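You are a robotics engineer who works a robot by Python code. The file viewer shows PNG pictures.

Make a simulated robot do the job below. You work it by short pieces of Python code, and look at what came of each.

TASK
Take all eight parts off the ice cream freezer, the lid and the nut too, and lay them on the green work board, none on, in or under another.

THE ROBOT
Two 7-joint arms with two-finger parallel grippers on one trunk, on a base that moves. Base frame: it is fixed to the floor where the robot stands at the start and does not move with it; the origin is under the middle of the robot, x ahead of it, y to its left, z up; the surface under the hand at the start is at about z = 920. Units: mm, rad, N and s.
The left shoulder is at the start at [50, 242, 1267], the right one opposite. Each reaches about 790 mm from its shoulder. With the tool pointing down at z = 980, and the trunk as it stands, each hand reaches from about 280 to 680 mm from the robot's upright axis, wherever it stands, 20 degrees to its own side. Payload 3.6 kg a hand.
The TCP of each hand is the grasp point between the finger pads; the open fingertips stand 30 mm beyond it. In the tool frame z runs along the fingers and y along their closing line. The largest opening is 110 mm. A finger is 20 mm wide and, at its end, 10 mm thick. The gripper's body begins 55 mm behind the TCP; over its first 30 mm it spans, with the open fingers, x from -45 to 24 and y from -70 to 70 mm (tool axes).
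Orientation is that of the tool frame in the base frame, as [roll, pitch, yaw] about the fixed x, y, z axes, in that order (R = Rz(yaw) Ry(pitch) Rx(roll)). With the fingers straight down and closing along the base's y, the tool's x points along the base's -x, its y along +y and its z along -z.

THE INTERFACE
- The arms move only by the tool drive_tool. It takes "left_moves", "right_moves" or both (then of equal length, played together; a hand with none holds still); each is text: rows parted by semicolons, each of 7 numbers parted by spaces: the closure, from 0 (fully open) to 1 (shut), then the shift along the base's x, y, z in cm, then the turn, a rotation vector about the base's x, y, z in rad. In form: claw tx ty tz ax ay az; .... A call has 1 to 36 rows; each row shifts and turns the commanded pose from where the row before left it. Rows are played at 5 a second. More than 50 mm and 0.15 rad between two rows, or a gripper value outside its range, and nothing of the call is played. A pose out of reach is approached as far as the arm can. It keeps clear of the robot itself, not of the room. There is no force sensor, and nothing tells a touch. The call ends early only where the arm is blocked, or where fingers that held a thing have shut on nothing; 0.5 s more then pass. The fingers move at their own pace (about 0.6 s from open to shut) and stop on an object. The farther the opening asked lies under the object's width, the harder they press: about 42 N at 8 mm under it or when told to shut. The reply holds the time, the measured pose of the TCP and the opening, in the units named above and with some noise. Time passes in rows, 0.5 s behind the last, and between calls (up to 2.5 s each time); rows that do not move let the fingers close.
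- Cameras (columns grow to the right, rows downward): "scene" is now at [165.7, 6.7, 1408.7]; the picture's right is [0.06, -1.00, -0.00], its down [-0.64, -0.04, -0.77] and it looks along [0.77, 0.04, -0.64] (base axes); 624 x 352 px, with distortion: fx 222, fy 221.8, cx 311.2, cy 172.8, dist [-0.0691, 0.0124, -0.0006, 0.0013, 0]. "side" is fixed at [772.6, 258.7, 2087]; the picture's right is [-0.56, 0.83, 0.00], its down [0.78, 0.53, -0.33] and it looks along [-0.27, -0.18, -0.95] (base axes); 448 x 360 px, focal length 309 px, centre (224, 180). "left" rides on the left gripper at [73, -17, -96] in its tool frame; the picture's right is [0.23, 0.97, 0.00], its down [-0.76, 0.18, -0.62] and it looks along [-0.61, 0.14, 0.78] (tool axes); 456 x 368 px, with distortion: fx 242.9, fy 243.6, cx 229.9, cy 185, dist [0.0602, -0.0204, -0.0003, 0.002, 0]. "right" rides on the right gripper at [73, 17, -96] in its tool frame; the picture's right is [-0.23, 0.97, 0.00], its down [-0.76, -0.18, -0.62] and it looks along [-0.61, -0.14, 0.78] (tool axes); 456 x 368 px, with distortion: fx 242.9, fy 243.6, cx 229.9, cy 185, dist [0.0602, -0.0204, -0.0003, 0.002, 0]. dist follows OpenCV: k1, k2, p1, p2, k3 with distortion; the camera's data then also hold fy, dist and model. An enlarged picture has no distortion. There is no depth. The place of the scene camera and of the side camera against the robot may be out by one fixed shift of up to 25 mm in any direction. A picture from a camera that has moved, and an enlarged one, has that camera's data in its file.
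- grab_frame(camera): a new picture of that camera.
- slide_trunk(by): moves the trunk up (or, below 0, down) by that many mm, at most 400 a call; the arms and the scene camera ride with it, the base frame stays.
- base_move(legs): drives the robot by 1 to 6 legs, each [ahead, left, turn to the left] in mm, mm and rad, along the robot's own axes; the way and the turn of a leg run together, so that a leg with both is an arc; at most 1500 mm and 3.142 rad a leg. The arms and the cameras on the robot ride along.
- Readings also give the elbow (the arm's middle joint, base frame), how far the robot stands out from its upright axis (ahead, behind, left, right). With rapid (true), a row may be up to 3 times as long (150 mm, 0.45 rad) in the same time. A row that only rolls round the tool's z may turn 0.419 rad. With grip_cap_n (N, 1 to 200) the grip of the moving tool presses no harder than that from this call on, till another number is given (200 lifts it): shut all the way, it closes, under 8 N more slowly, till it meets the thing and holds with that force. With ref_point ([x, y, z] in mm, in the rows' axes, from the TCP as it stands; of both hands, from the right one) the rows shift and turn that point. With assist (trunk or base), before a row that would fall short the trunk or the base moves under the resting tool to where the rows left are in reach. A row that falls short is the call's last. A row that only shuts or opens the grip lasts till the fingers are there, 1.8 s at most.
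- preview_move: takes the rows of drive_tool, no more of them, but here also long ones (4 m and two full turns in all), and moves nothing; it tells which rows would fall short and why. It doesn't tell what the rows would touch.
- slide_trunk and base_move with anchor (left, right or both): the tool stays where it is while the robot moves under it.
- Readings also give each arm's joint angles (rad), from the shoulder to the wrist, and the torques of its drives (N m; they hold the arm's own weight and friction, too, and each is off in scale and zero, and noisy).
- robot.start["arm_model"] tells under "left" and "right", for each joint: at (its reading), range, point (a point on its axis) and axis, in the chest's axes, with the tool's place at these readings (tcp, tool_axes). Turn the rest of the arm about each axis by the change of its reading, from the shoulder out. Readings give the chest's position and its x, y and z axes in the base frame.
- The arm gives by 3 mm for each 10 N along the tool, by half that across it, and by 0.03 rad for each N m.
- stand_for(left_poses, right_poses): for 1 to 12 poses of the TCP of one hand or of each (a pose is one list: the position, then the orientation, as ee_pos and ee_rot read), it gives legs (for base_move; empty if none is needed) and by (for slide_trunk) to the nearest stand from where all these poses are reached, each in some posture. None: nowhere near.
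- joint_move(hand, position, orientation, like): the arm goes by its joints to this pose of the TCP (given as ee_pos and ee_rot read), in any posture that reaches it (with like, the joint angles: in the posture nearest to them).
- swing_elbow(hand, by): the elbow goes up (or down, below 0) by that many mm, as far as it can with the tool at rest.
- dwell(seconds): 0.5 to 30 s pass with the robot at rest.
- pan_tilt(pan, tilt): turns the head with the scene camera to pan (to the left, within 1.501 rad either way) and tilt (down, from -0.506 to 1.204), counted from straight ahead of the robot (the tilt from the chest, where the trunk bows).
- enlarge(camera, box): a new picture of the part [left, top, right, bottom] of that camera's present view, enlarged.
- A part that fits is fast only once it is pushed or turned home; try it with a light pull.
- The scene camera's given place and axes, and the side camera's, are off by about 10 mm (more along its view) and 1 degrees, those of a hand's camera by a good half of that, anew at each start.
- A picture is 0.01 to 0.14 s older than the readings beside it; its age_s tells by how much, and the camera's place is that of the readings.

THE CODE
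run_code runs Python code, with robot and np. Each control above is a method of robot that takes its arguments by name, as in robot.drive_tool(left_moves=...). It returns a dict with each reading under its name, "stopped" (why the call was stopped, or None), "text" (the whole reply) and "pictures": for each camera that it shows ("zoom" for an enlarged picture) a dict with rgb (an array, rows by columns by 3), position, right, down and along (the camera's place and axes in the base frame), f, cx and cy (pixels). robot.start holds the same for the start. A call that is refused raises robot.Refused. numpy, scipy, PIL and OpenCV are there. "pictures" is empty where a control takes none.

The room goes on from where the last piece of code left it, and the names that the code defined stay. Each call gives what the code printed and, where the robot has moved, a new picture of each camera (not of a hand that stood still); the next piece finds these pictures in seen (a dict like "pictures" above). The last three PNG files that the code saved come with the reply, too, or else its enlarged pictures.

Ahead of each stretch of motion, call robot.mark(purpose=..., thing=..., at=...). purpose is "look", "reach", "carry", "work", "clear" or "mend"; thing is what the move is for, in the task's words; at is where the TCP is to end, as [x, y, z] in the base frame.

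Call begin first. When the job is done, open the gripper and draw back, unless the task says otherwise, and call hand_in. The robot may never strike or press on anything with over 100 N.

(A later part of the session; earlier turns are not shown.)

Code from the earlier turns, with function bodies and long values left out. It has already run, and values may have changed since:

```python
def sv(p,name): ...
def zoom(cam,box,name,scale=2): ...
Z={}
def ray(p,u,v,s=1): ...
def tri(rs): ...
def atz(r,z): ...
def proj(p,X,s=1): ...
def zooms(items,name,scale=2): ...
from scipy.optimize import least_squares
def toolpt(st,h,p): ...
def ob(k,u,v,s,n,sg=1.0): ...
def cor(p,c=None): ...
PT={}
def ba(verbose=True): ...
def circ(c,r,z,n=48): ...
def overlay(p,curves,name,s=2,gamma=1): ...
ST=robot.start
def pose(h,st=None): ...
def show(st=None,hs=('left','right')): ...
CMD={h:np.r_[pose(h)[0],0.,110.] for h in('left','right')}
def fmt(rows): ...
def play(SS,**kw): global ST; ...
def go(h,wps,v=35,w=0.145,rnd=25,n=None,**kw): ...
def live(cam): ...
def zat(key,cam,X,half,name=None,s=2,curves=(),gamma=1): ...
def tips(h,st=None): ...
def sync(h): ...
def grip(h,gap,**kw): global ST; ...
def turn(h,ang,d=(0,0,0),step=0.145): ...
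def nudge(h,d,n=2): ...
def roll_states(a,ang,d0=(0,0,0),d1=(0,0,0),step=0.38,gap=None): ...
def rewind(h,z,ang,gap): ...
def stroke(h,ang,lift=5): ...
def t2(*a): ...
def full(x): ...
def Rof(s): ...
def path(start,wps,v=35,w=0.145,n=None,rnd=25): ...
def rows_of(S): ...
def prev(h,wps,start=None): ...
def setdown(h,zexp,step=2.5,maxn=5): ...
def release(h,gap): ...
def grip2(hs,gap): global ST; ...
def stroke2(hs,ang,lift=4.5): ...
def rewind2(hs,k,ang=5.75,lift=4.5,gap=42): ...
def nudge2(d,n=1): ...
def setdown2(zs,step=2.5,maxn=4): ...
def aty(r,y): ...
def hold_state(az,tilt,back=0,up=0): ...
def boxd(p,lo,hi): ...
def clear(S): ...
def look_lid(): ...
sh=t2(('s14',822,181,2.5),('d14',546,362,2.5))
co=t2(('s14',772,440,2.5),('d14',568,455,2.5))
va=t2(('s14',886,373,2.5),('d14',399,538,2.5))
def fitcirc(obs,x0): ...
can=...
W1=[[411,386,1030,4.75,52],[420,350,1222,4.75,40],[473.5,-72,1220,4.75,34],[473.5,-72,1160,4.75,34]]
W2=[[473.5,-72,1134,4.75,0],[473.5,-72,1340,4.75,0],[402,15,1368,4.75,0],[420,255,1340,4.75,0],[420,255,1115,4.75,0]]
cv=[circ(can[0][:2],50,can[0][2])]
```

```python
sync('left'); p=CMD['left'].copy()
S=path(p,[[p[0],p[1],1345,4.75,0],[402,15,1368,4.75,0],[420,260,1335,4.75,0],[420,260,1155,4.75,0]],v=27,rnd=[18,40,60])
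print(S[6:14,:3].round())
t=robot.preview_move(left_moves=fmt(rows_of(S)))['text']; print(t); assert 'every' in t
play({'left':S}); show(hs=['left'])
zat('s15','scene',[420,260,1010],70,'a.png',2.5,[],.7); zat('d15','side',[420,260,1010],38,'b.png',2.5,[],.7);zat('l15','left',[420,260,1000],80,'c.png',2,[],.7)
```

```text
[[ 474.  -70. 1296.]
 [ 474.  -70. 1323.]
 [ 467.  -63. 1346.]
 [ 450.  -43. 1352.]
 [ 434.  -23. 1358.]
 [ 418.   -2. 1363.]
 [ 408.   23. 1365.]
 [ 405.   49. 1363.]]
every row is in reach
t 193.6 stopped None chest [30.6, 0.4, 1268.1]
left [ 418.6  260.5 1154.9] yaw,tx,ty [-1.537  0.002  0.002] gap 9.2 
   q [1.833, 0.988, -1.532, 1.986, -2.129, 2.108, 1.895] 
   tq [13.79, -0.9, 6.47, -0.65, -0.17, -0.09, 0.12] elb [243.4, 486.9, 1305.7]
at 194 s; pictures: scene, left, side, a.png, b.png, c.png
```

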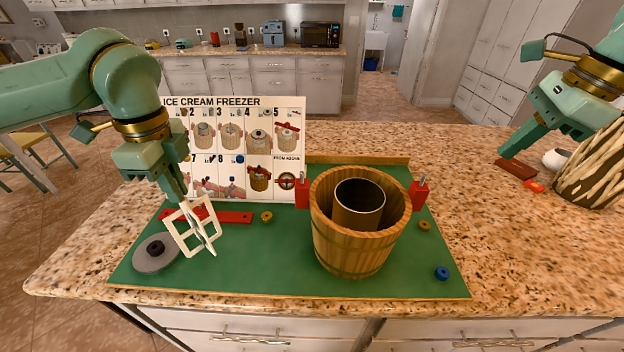

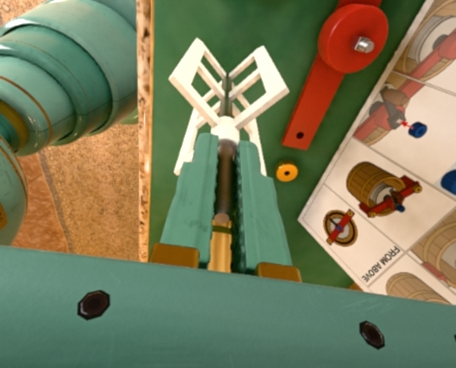

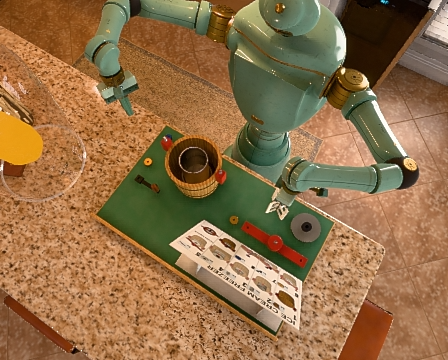

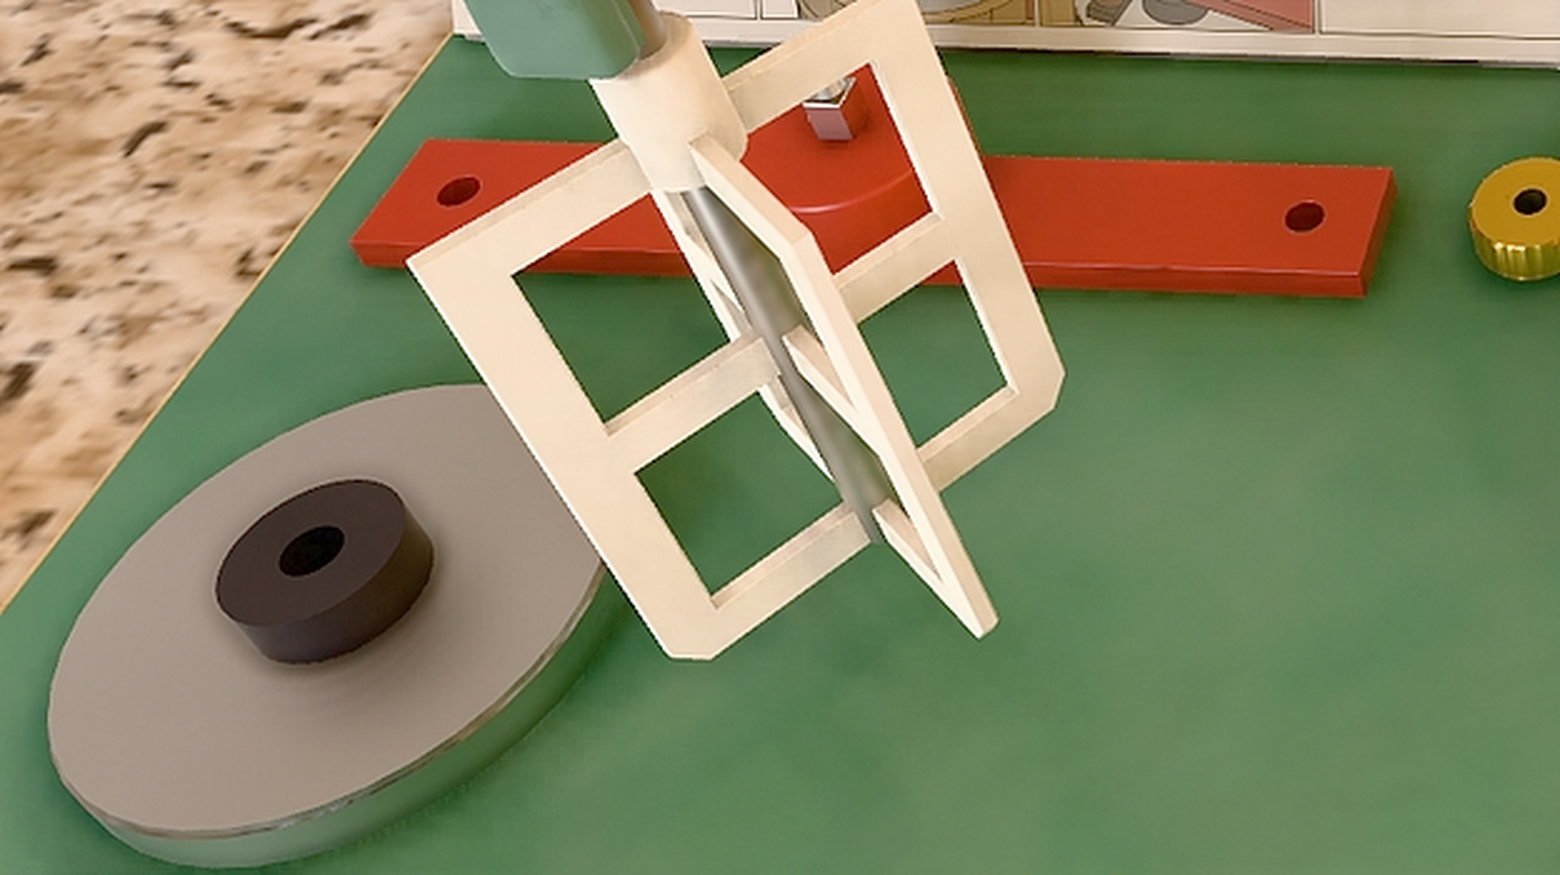

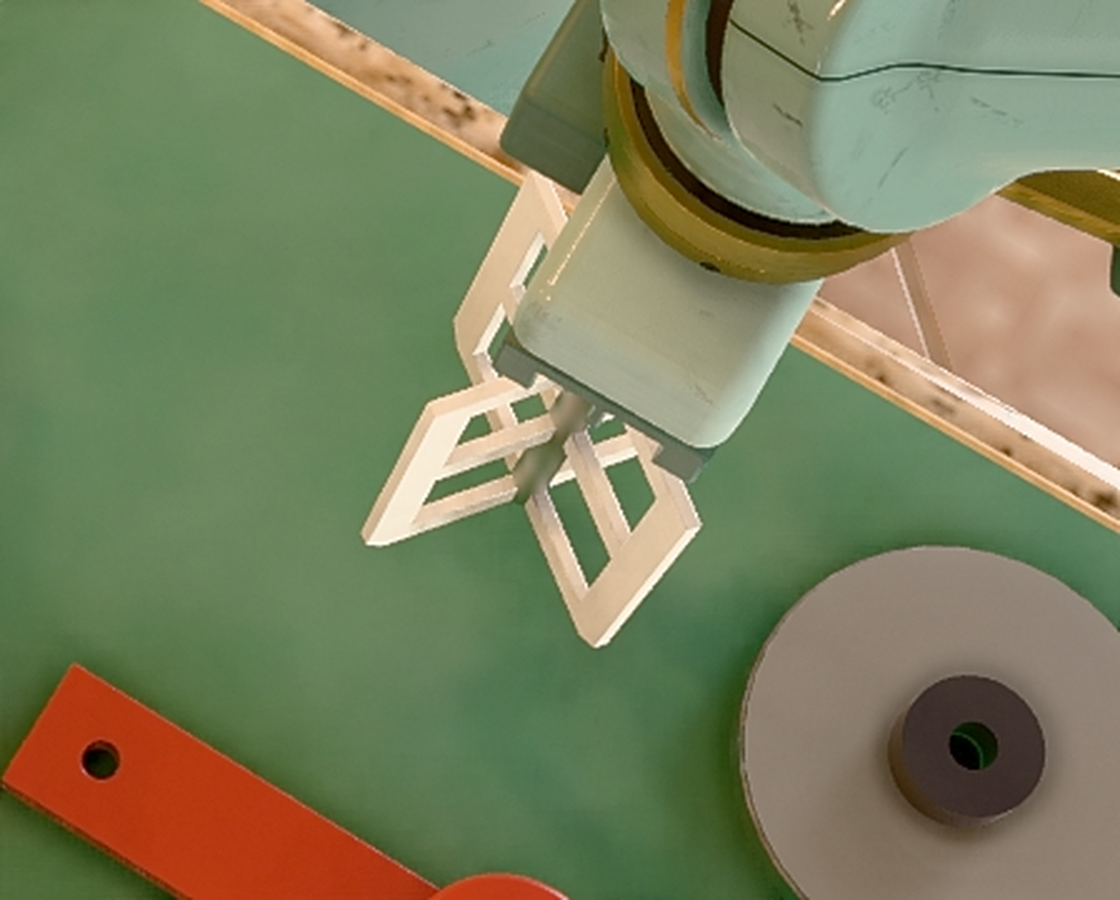

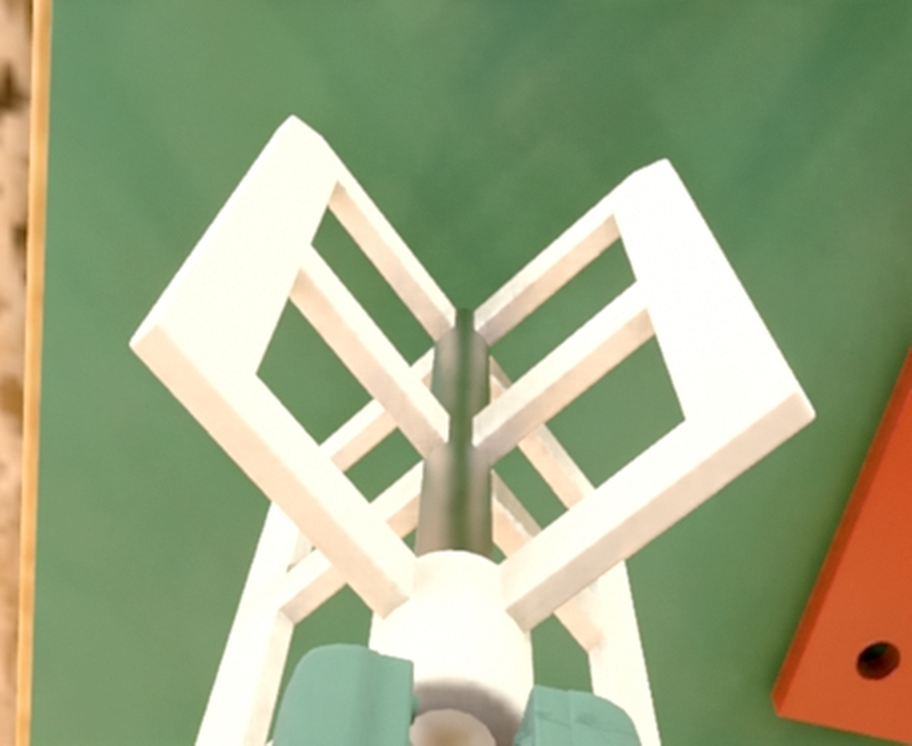

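```python
b1=t2(('s15',1055,406,2.5),('d15',381,545,2.5)); b2=t2(('s15',711,659,2.5),('l15',322,138,2)); print(b1,b2)
zb=(b1[0][2]+b2[0][2])/2; zt=pose('left')[0][2]-(zb-933.5); print(zb,zt)
assert 1110<zt<1130
sync('left'); a=CMD['left'].copy(); a[2]=zt+1
go('left',[a],v=14); print(pose('left')[0],CMD['left'][2],ST['left_joint torques'])
for i in range(5):
    if pose('left')[0][2]-CMD['left'][2]>2.4 and ST['left_joint torques'][0]<12.6: break
    nudge('left',(0,0,-2.5),1); print(pose('left')[0],CMD['left'][2],ST['left_joint torques'])
    if pose('left')[0][2]-CMD['left'][2]>3.5: break
zat('s15','scene',[420,260,1000],70,'a.png',2,[],.9)
zat('s16','scene',[473,-72,1100],60,'b.png',2,cv,.6); zat('d16','side',[473,-72,1100],38,'c.png',2,cv,.6)
```

```text
(array([453.4, 233.9, 971.7]), [0.4, 0.4]) (array([390.5, 281.8, 968.9]), [0.3, 0.3])
970.3 1118.1000000000001
[ 420.6  260.3 1118.5] 1119.1000000000001 [13.92, -0.71, 6.31, -0.66, -0.08, -0.09, 0.07]
[ 421.5  260.  1117. ] 1116.6000000000001 [13.95, -0.84, 6.23, -0.29, -0.1, -0.05, 0.09]
[ 421.   261.  1115.6] 1114.1000000000001 [11.85, -0.66, 5.4, -0.04, -0.29, -0.37, 0.14]
[ 420.6  261.  1115.6] 1111.6000000000001 [9.82, -1.15, 3.45, 0.29, 0.08, -0.13, 0.16]
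at 196 s; pictures: scene, left, side, a.png, b.png, c.png
```

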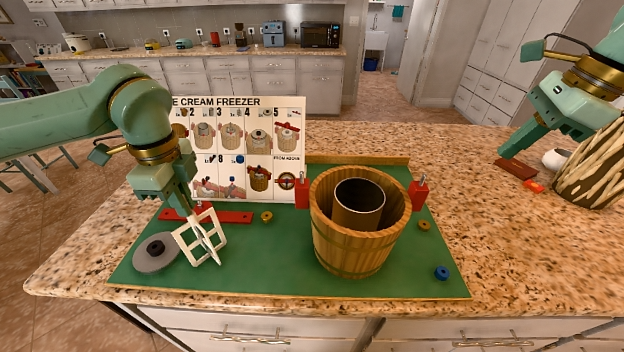

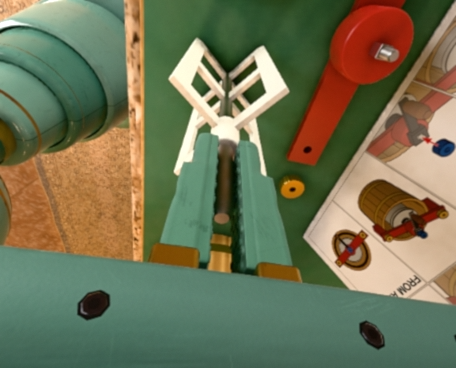

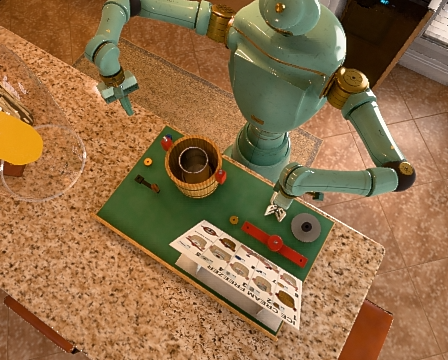

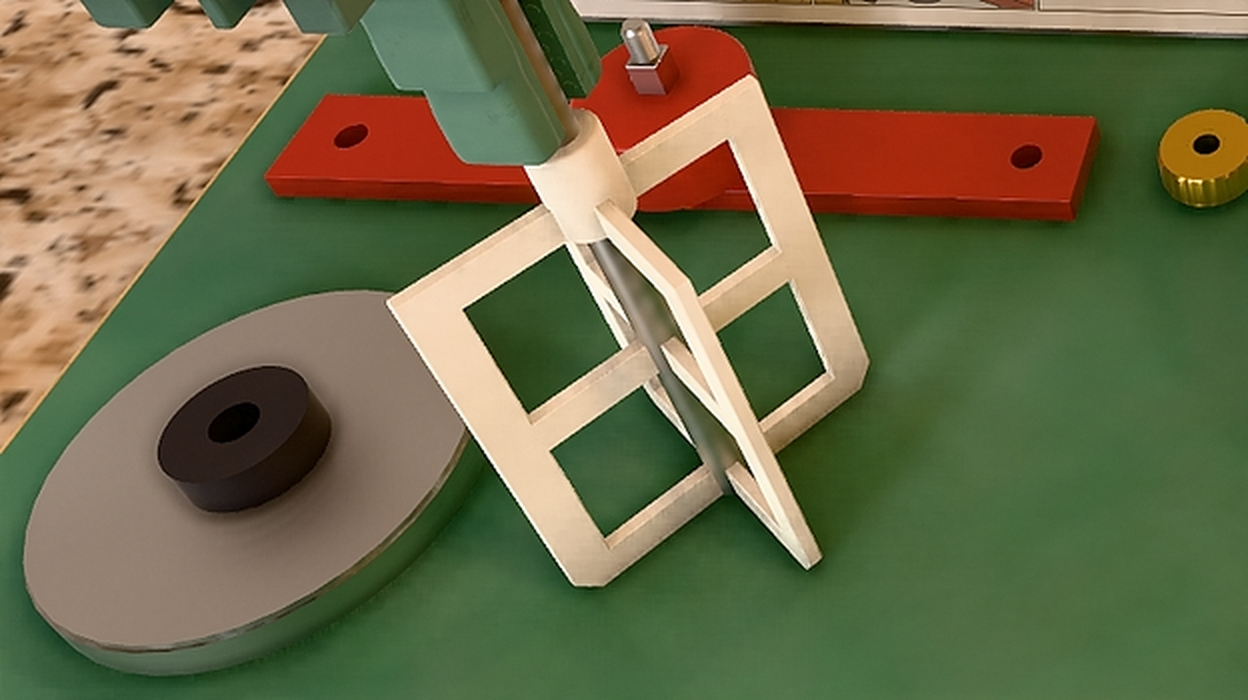

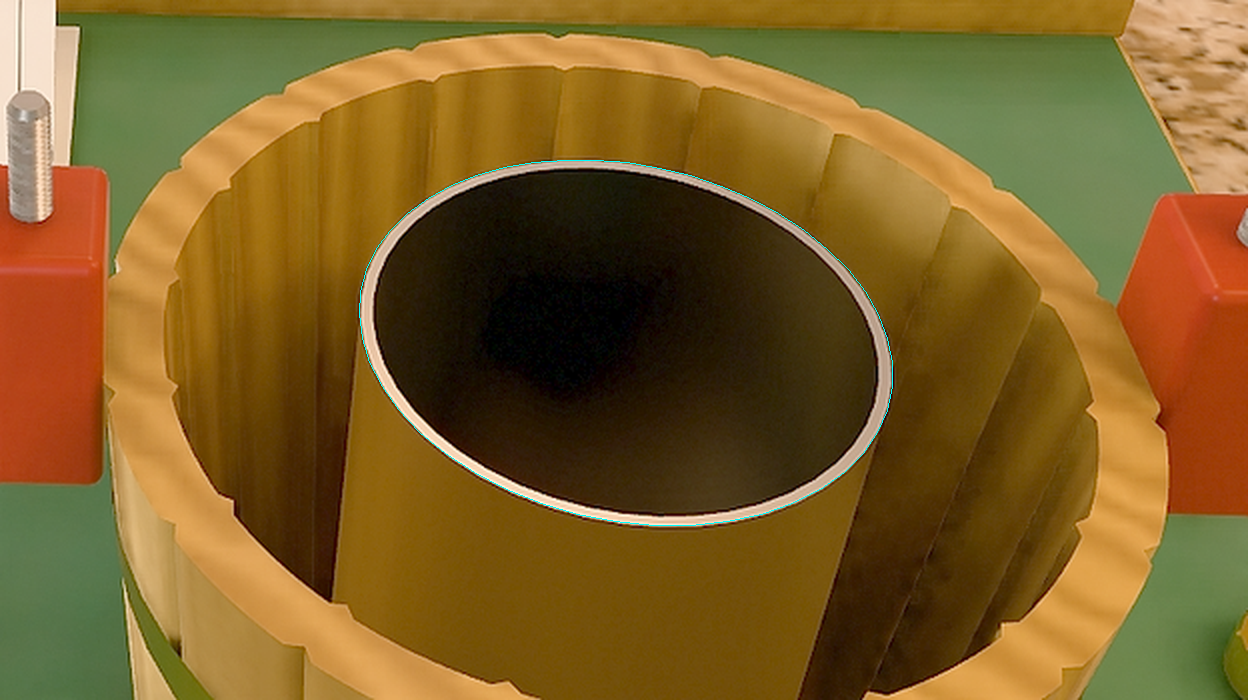

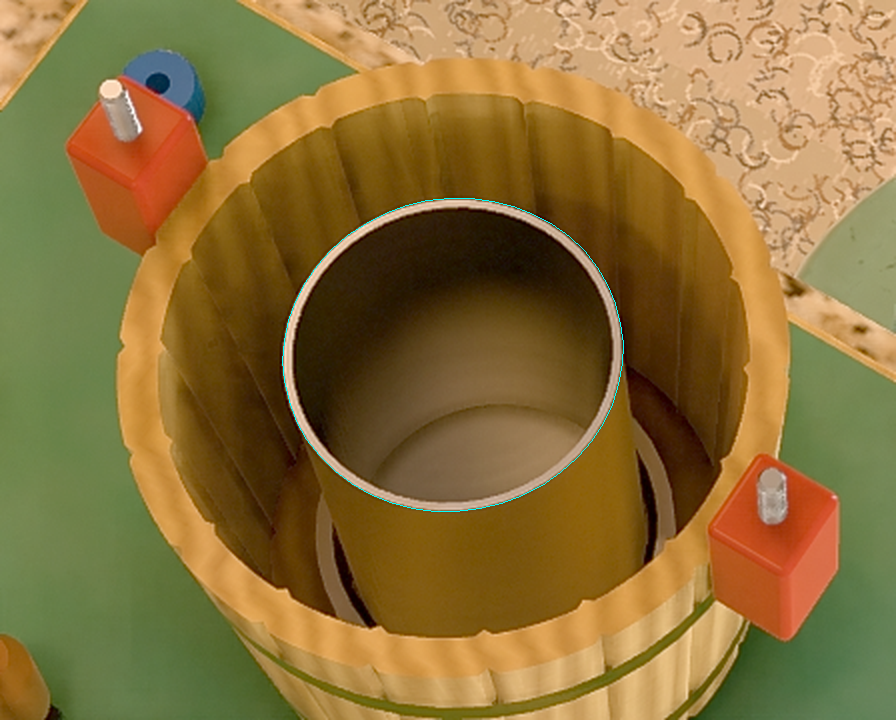

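```python
robot.mark(purpose='clear',thing='dasher',at=[421,261,1116])
release('left',50)
p=CMD['left'].copy()
robot.mark(purpose='reach',thing='can',at=[473.4,-72,1100])
W1=[[p[0],p[1],1222,4.75,80],[473.4,-72,1215,4.75,110],[473.4,-72,1150,4.75,110]]
W2=[[473.4,-72,1100,4.75,0],[473.4,-72,1338,4.75,0],[420,132,1338,4.75,0],[420,132,1078,4.75,0]]
prev('left',W1+W2)
go('left',W1,v=32,rnd=[30,30]); show(hs=['left'])
cv=[circ(can[0][:2],50,can[0][2])]+tips('left')
zat('t','left',[473,-72,1106],150,'a.png',2,cv,.7); zat('t','side',[473,-72,1110],38,'c.png',2,cv,.6)
```

```text
every row is in reach
t 201.2 stopped None chest [29.9, 0.3, 1267.9]
left [ 472.   -71.8 1150. ] yaw,tx,ty [-1.533  0.002  0.005] gap 109.1 
   q [1.782, -0.068, -1.504, 1.183, -2.168, 2.061, 2.175] 
   tq [17.64, 0.21, 5.2, -0.9, -0.01, 0.07, 0.05] elb [357.7, 190.4, 1308.2]
at 201 s; pictures: scene, left, side, a.png, c.png
```

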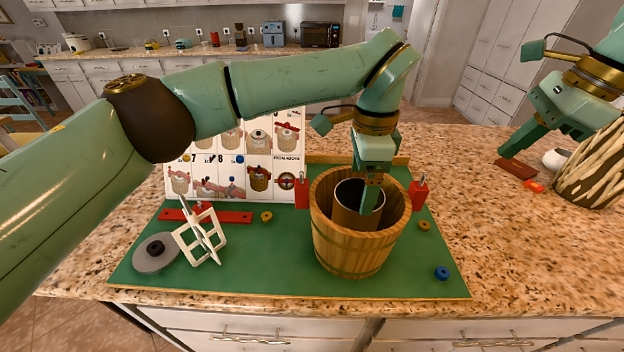

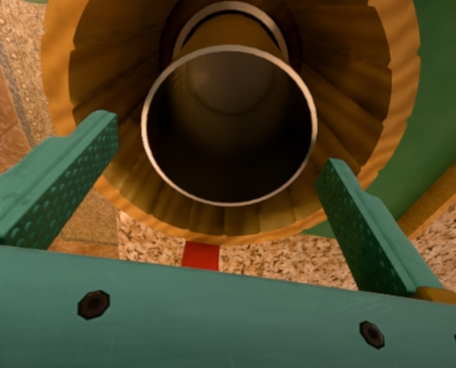

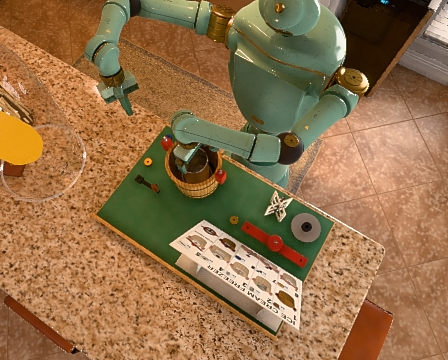

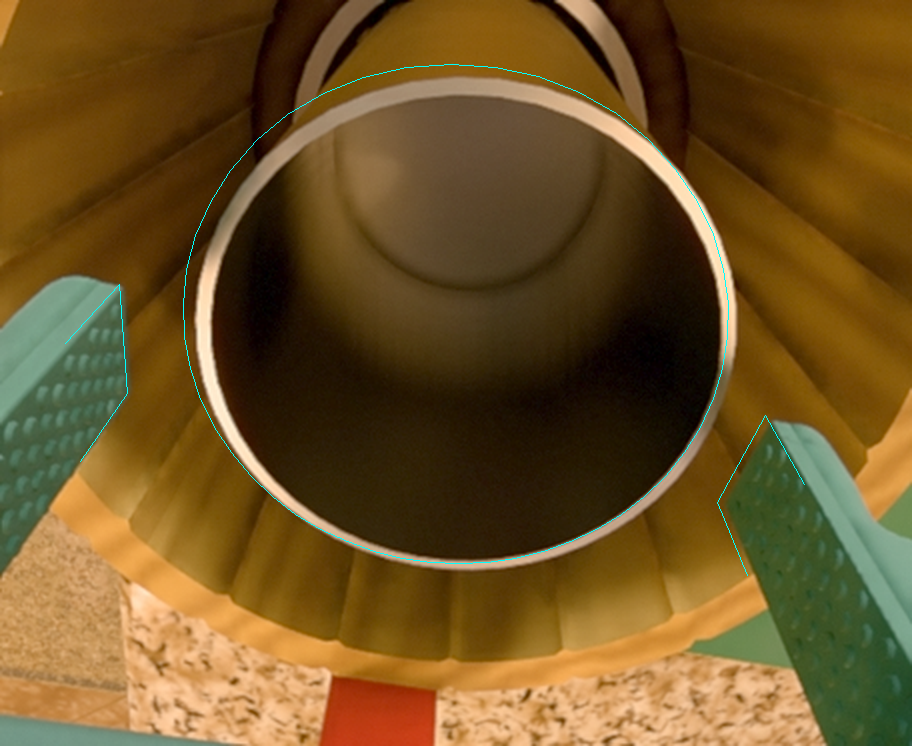

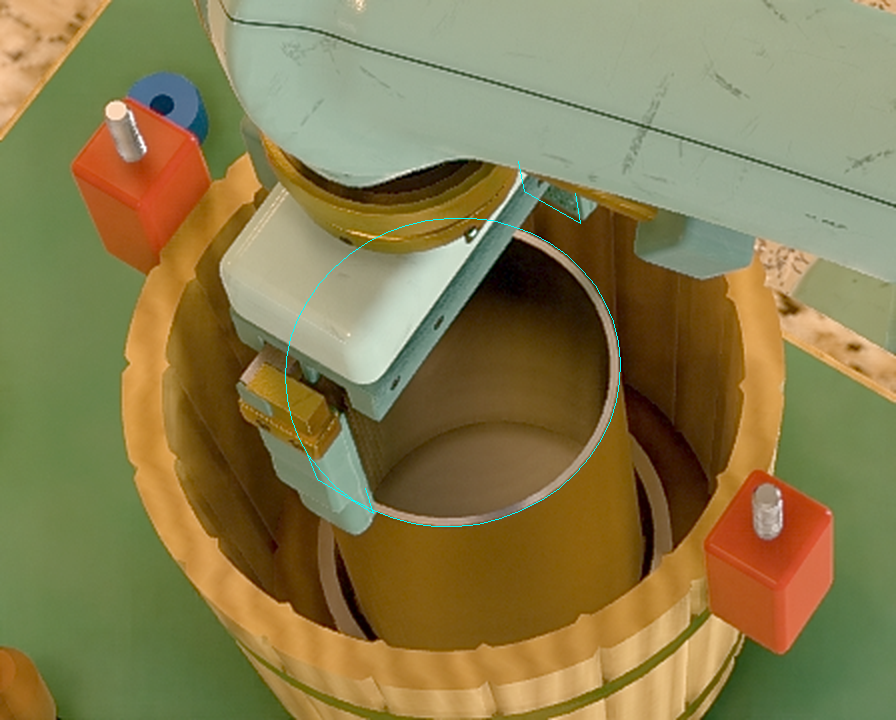

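```python
sync('left')
go('left',[[474.2,-72.5,1142,4.75,110],[474.2,-72.5,1101,4.75,110]],v=13,rnd=3); show(hs=['left'])
assert pose('left')[0][2]<1105
grip('left',0); show(hs=['left']); ZC=pose('left')[0][2]
robot.mark(purpose='carry',thing='can',at=[420,132,1084])
nudge('left',(0,0,10),3); show(hs=['left'])
zat('t','scene',[473,-72,1110],70,'a.png',2,cv[:1],.7)
```

```text
t 202.8 stopped None chest [30.0, 0.3, 1267.8]
left [ 476.   -74.4 1100. ] yaw,tx,ty [-1.533  0.002  0.005] gap 109.1 
   q [1.672, -0.072, -1.51, 1.187, -2.239, 2.002, 2.204] 
   tq [17.65, -0.84, 5.38, -0.1, -0.17, -0.15, 0.06] elb [358.8, 188.4, 1274.5]
t 203.7 stopped None chest [29.7, 0.2, 1267.8]
left [ 474.9  -75.4 1099.7] yaw,tx,ty [-1.535 -0.     0.004] gap 99.1 
   q [1.672, -0.072, -1.51, 1.189, -2.239, 2.002, 2.206] 
   tq [17.3, 0.46, 5.5, -0.27, -0.28, -0.22, 0.06] elb [358.8, 188.4, 1274.5]
t 204.7 stopped None chest [32.2, 0.2, 1268.6]
left [ 475.7  -72.4 1111.3] yaw,tx,ty [-1.535 -0.     0.004] gap 99.1 
   q [1.693, -0.066, -1.504, 1.194, -2.229, 2.018, 2.197] 
   tq [19.13, 0.08, 6.95, 0.29, -0.02, 0.01, 0.07] elb [358.7, 191.1, 1278.8]
at 205 s; pictures: scene, left, side, a.png
```

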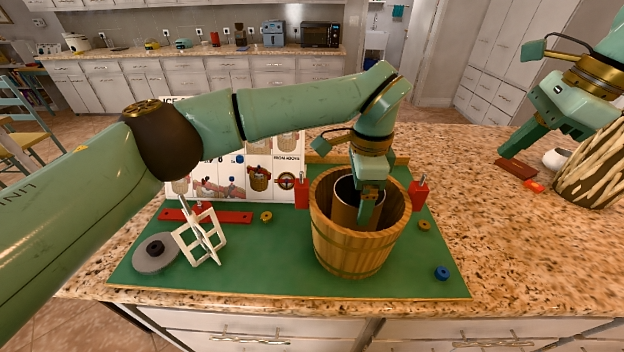

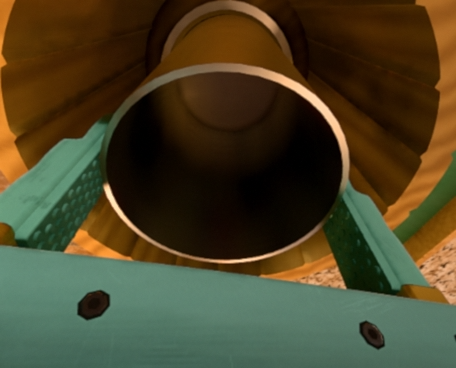

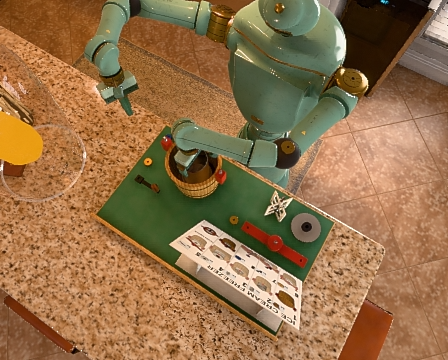

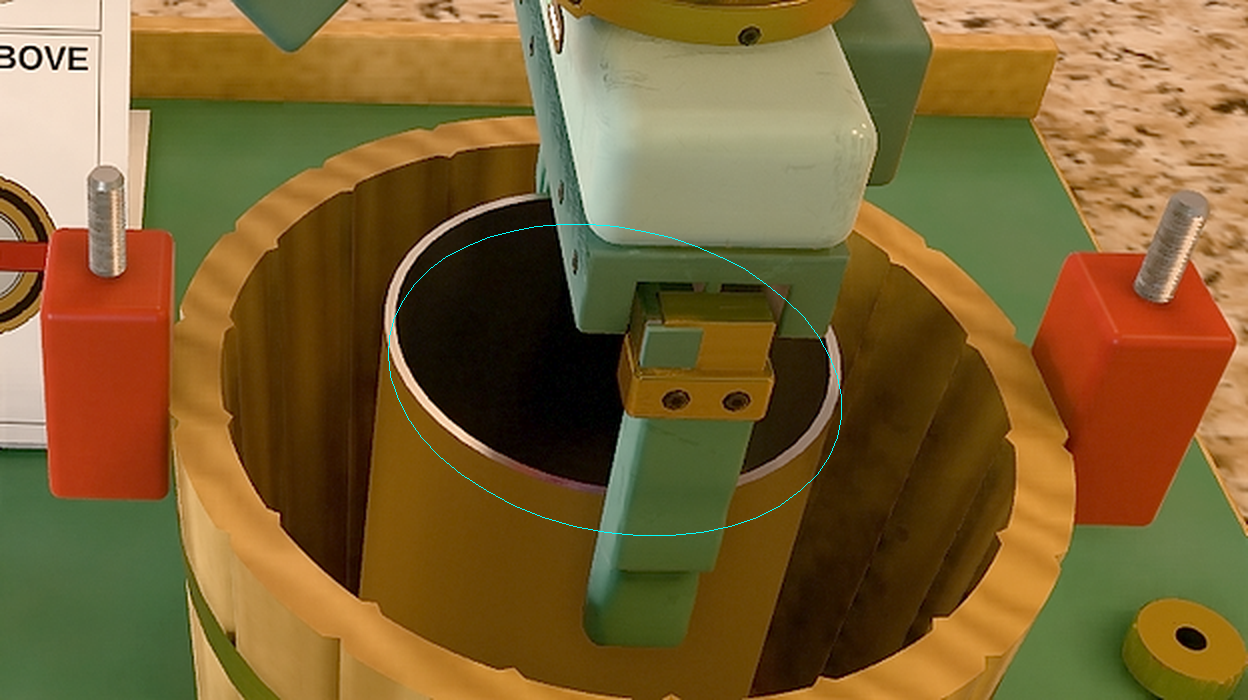

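```python
sync('left'); p=CMD['left'].copy()
S=path(p,[[p[0],p[1],1342,4.75,0],[420,130,1342,4.75,0],[420,130,1100,4.75,0]],v=30,rnd=[35,35])
print(S[6:20,:3].round())
t=robot.preview_move(left_moves=fmt(rows_of(S)))['text']; print(t); assert 'every' in t
play({'left':S}); show(hs=['left'])
setdown2({'left':1083},maxn=5)
zat('t','scene',[420,130,1000],90,'a.png',2,[circ(pose('left')[0],50,933)],.8)
```

```text
[[ 476.  -72. 1265.]
 [ 476.  -72. 1295.]
 [ 475.  -70. 1324.]
 [ 469.  -48. 1341.]
 [ 461.  -20. 1342.]
 [ 453.    9. 1342.]
 [ 446.   37. 1342.]
 [ 438.   66. 1342.]
 [ 430.   94. 1342.]
 [ 423.  121. 1334.]
 [ 420.  130. 1307.]
 [ 420.  130. 1277.]
 [ 420.  130. 1248.]
 [ 420.  130. 1218.]]
every row is in reach
t 209.9 stopped None chest [31.5, -0.3, 1268.0]
left [ 420.1  130.5 1099.3] yaw,tx,ty [-1.535  0.004 -0.   ] gap 99.1 
   q [1.628, 0.625, -1.47, 1.95, -2.243, 2.04, 2.246] 
   tq [17.39, -0.1, 7.51, 0.09, -0.05, 0.06, 0.04] elb [321.1, 401.8, 1263.2]
left [ 419.4  129.6 1087.8] 1083.0 [13.74, -1.4, 4.3, 0.59, -0.06, -0.11, 0.1]
at 211 s; pictures: scene, left, side, a.png
```

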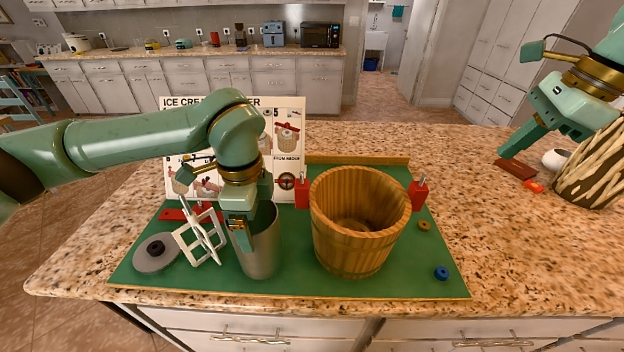

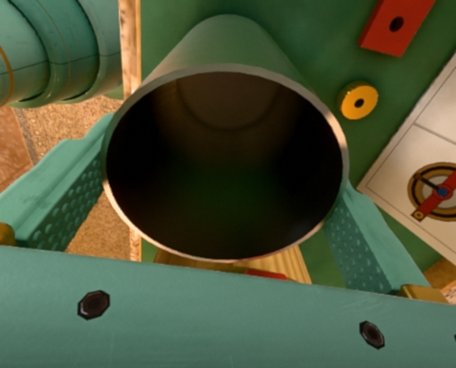

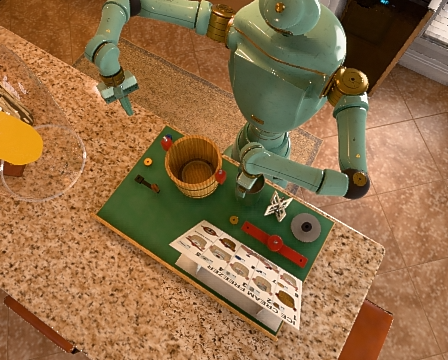

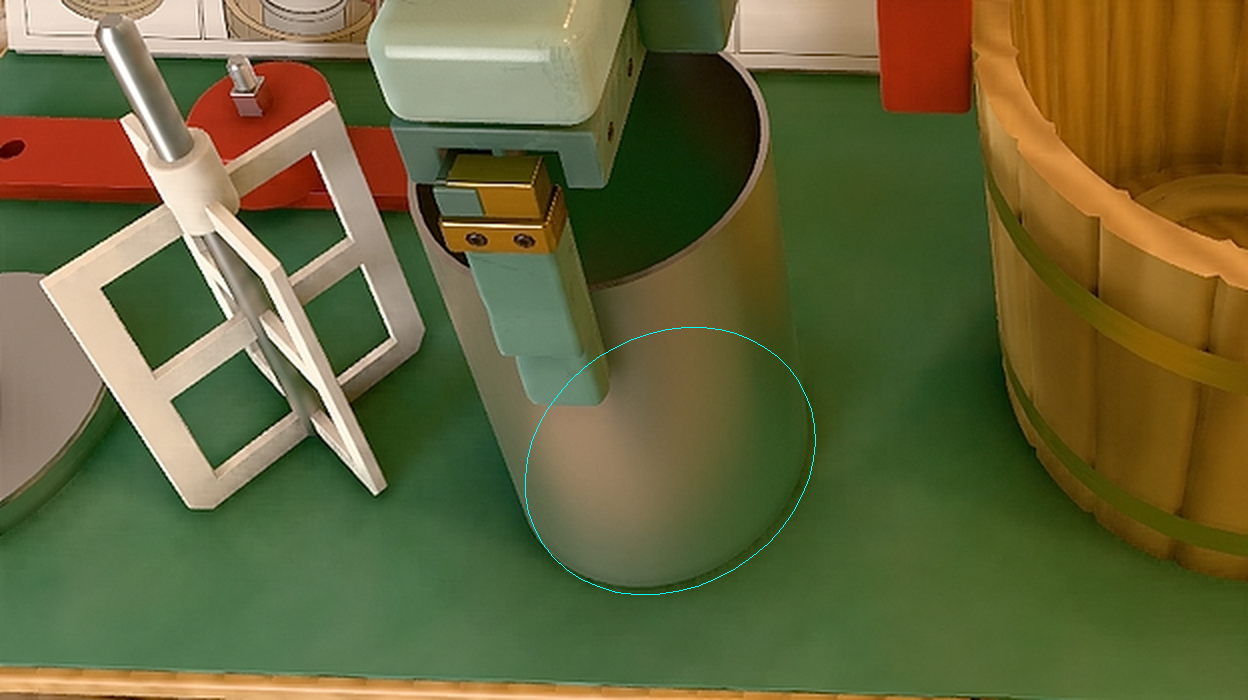

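```python
robot.mark(purpose='clear',thing='can',at=[390,140,1300])
release('left',110); print(ST['left_finger_gap']); assert ST['left_finger_gap']>106
p=CMD['left'].copy()
SL=path(p,[[p[0],p[1],1190,4.75,110],[390,140,1300,4.75,110]],v=28,rnd=30)
r=CMD['right'].copy(); r[4]=110
play({'left':SL,'right':np.array([r]*len(SL))}); show()
zoom('scene',[95,140,485,320],'a.png',2.5); zoom('side',[85,115,345,345],'b.png',2.5)
cv=[circ(PT['studL'],3,PT['studL'][2]),circ(PT['studR'],3,PT['studR'][2])]
zat('t','side',[500,-150,1000],60,'c.png',2.5,cv,.8)
```

```text
109.8
t 214.2 stopped None chest [31.0, -1.0, 1269.5]
left [ 389.2  140.  1300.3] yaw,tx,ty [-1.536  0.004 -0.   ] gap 109.8 
   q [2.096, 0.6, -1.391, 1.806, -2.011, 2.407, 2.007] 
   tq [14.12, -1.58, 5.0, -2.58, -0.08, 0.0, 0.12] elb [294.8, 392.0, 1389.6]
right [ 480.3 -320.8 1231.1] yaw,tx,ty [-1.924  0.254 -0.184] gap 110.4 
   q [2.126, 1.096, -1.728, 1.702, -1.792, 1.822, -1.189] 
   tq [12.78, -4.66, 7.68, -1.46, -0.01, -0.29, 0.07] elb [200.8, -506.8, 1341.8]
at 214 s; pictures: scene, right, left, side, a.png, b.png, c.png
```

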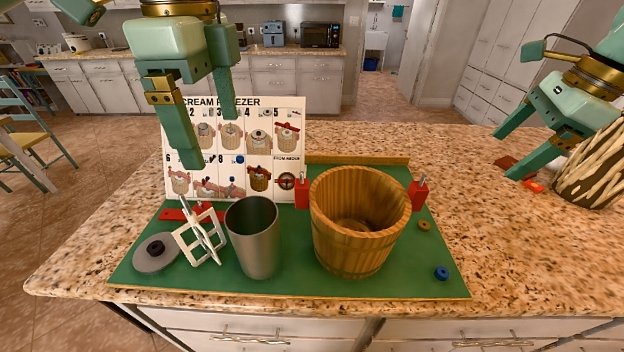

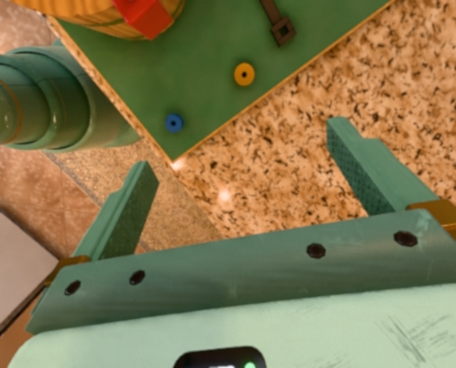

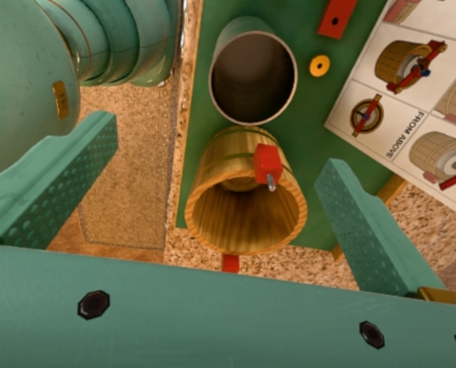

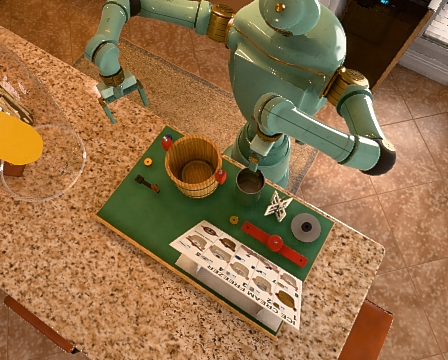

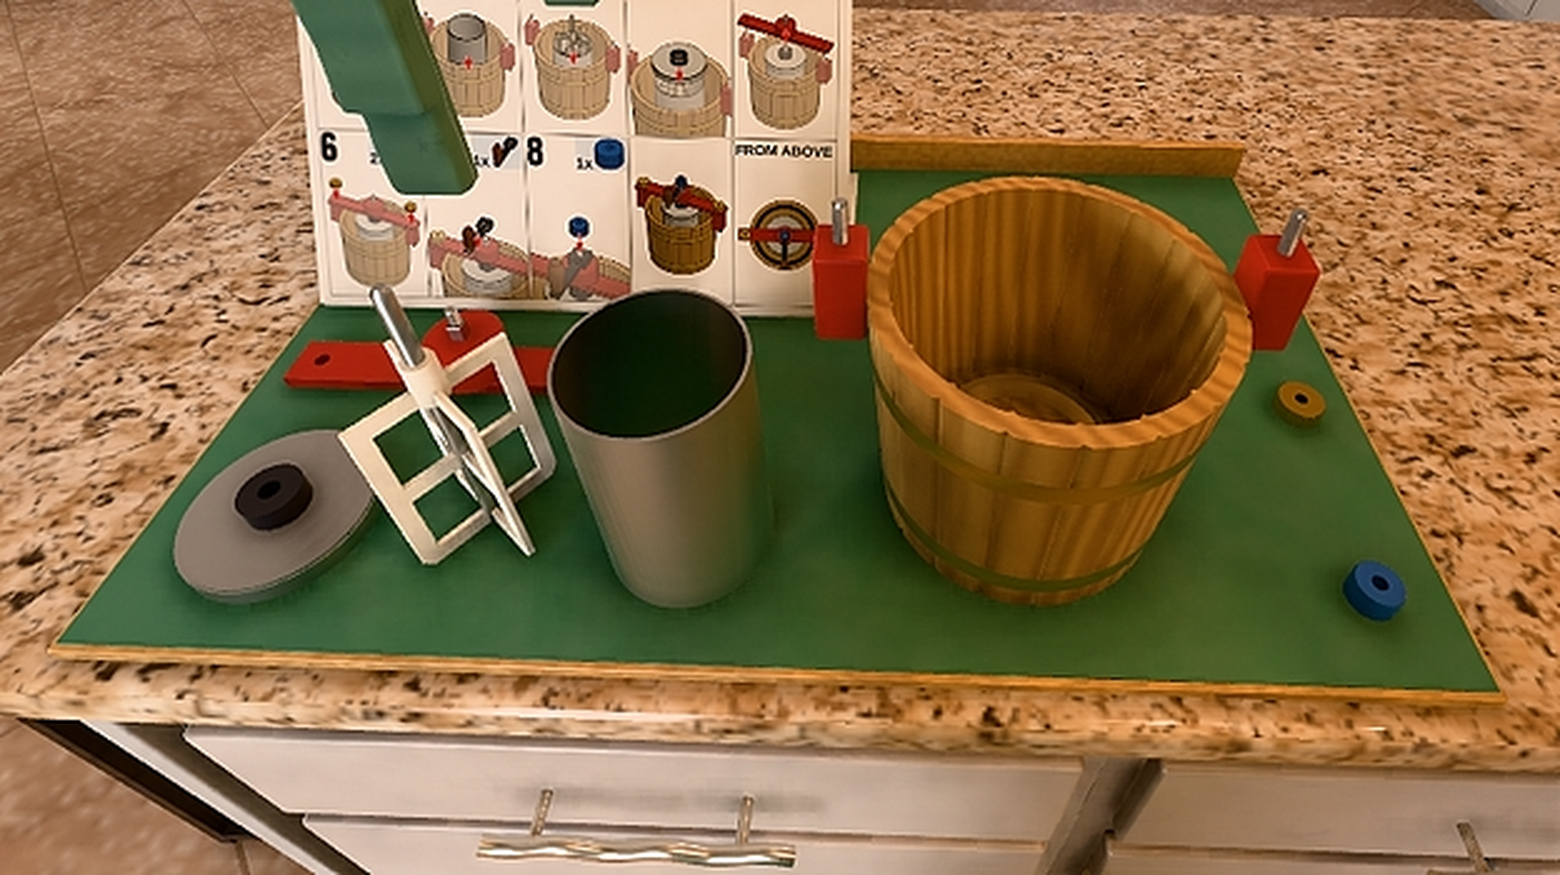

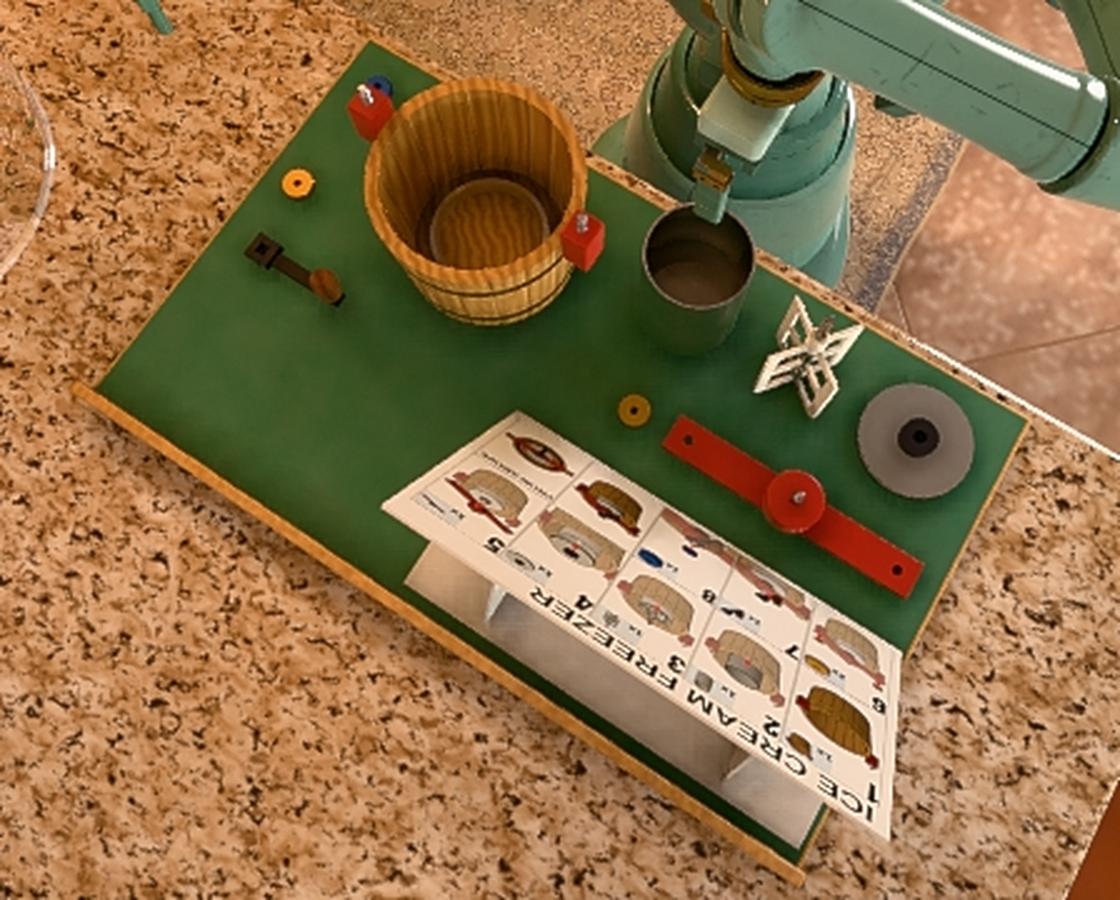

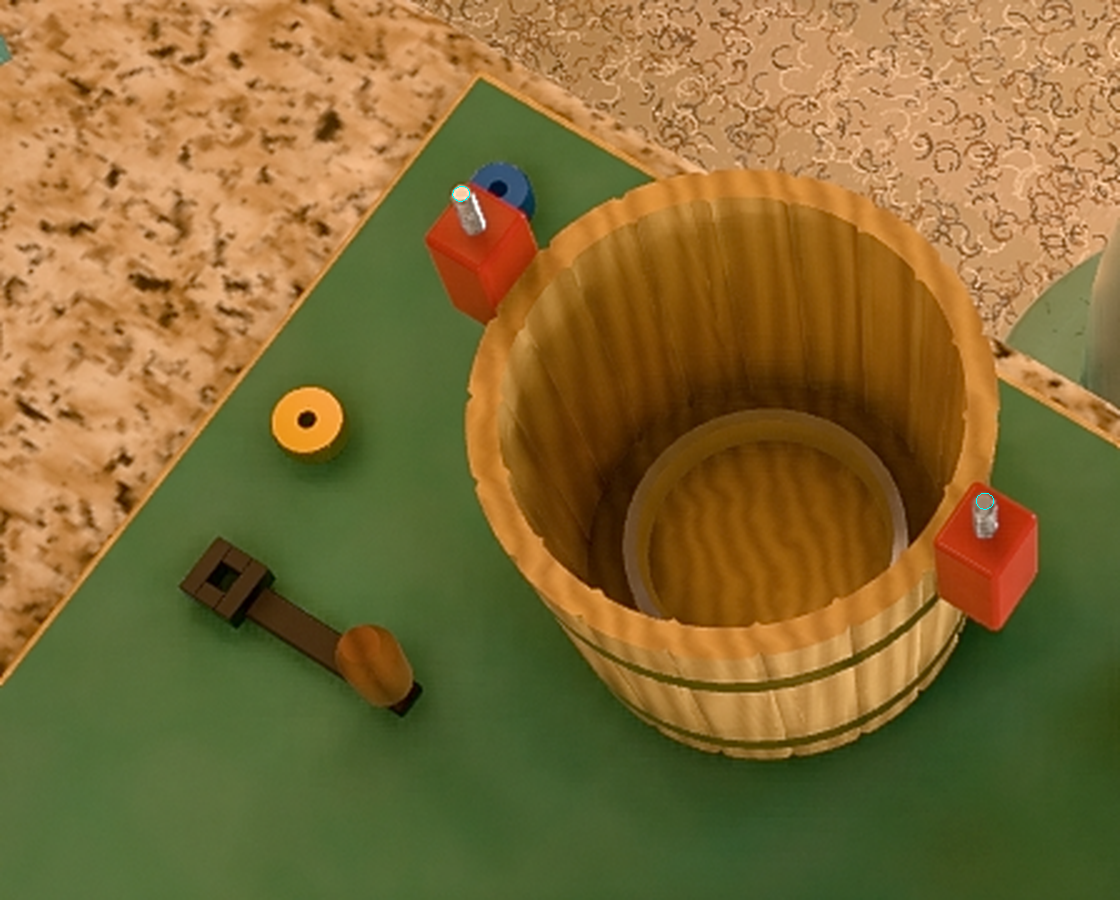

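Request:
hand_in()

```text
Handed in.
```

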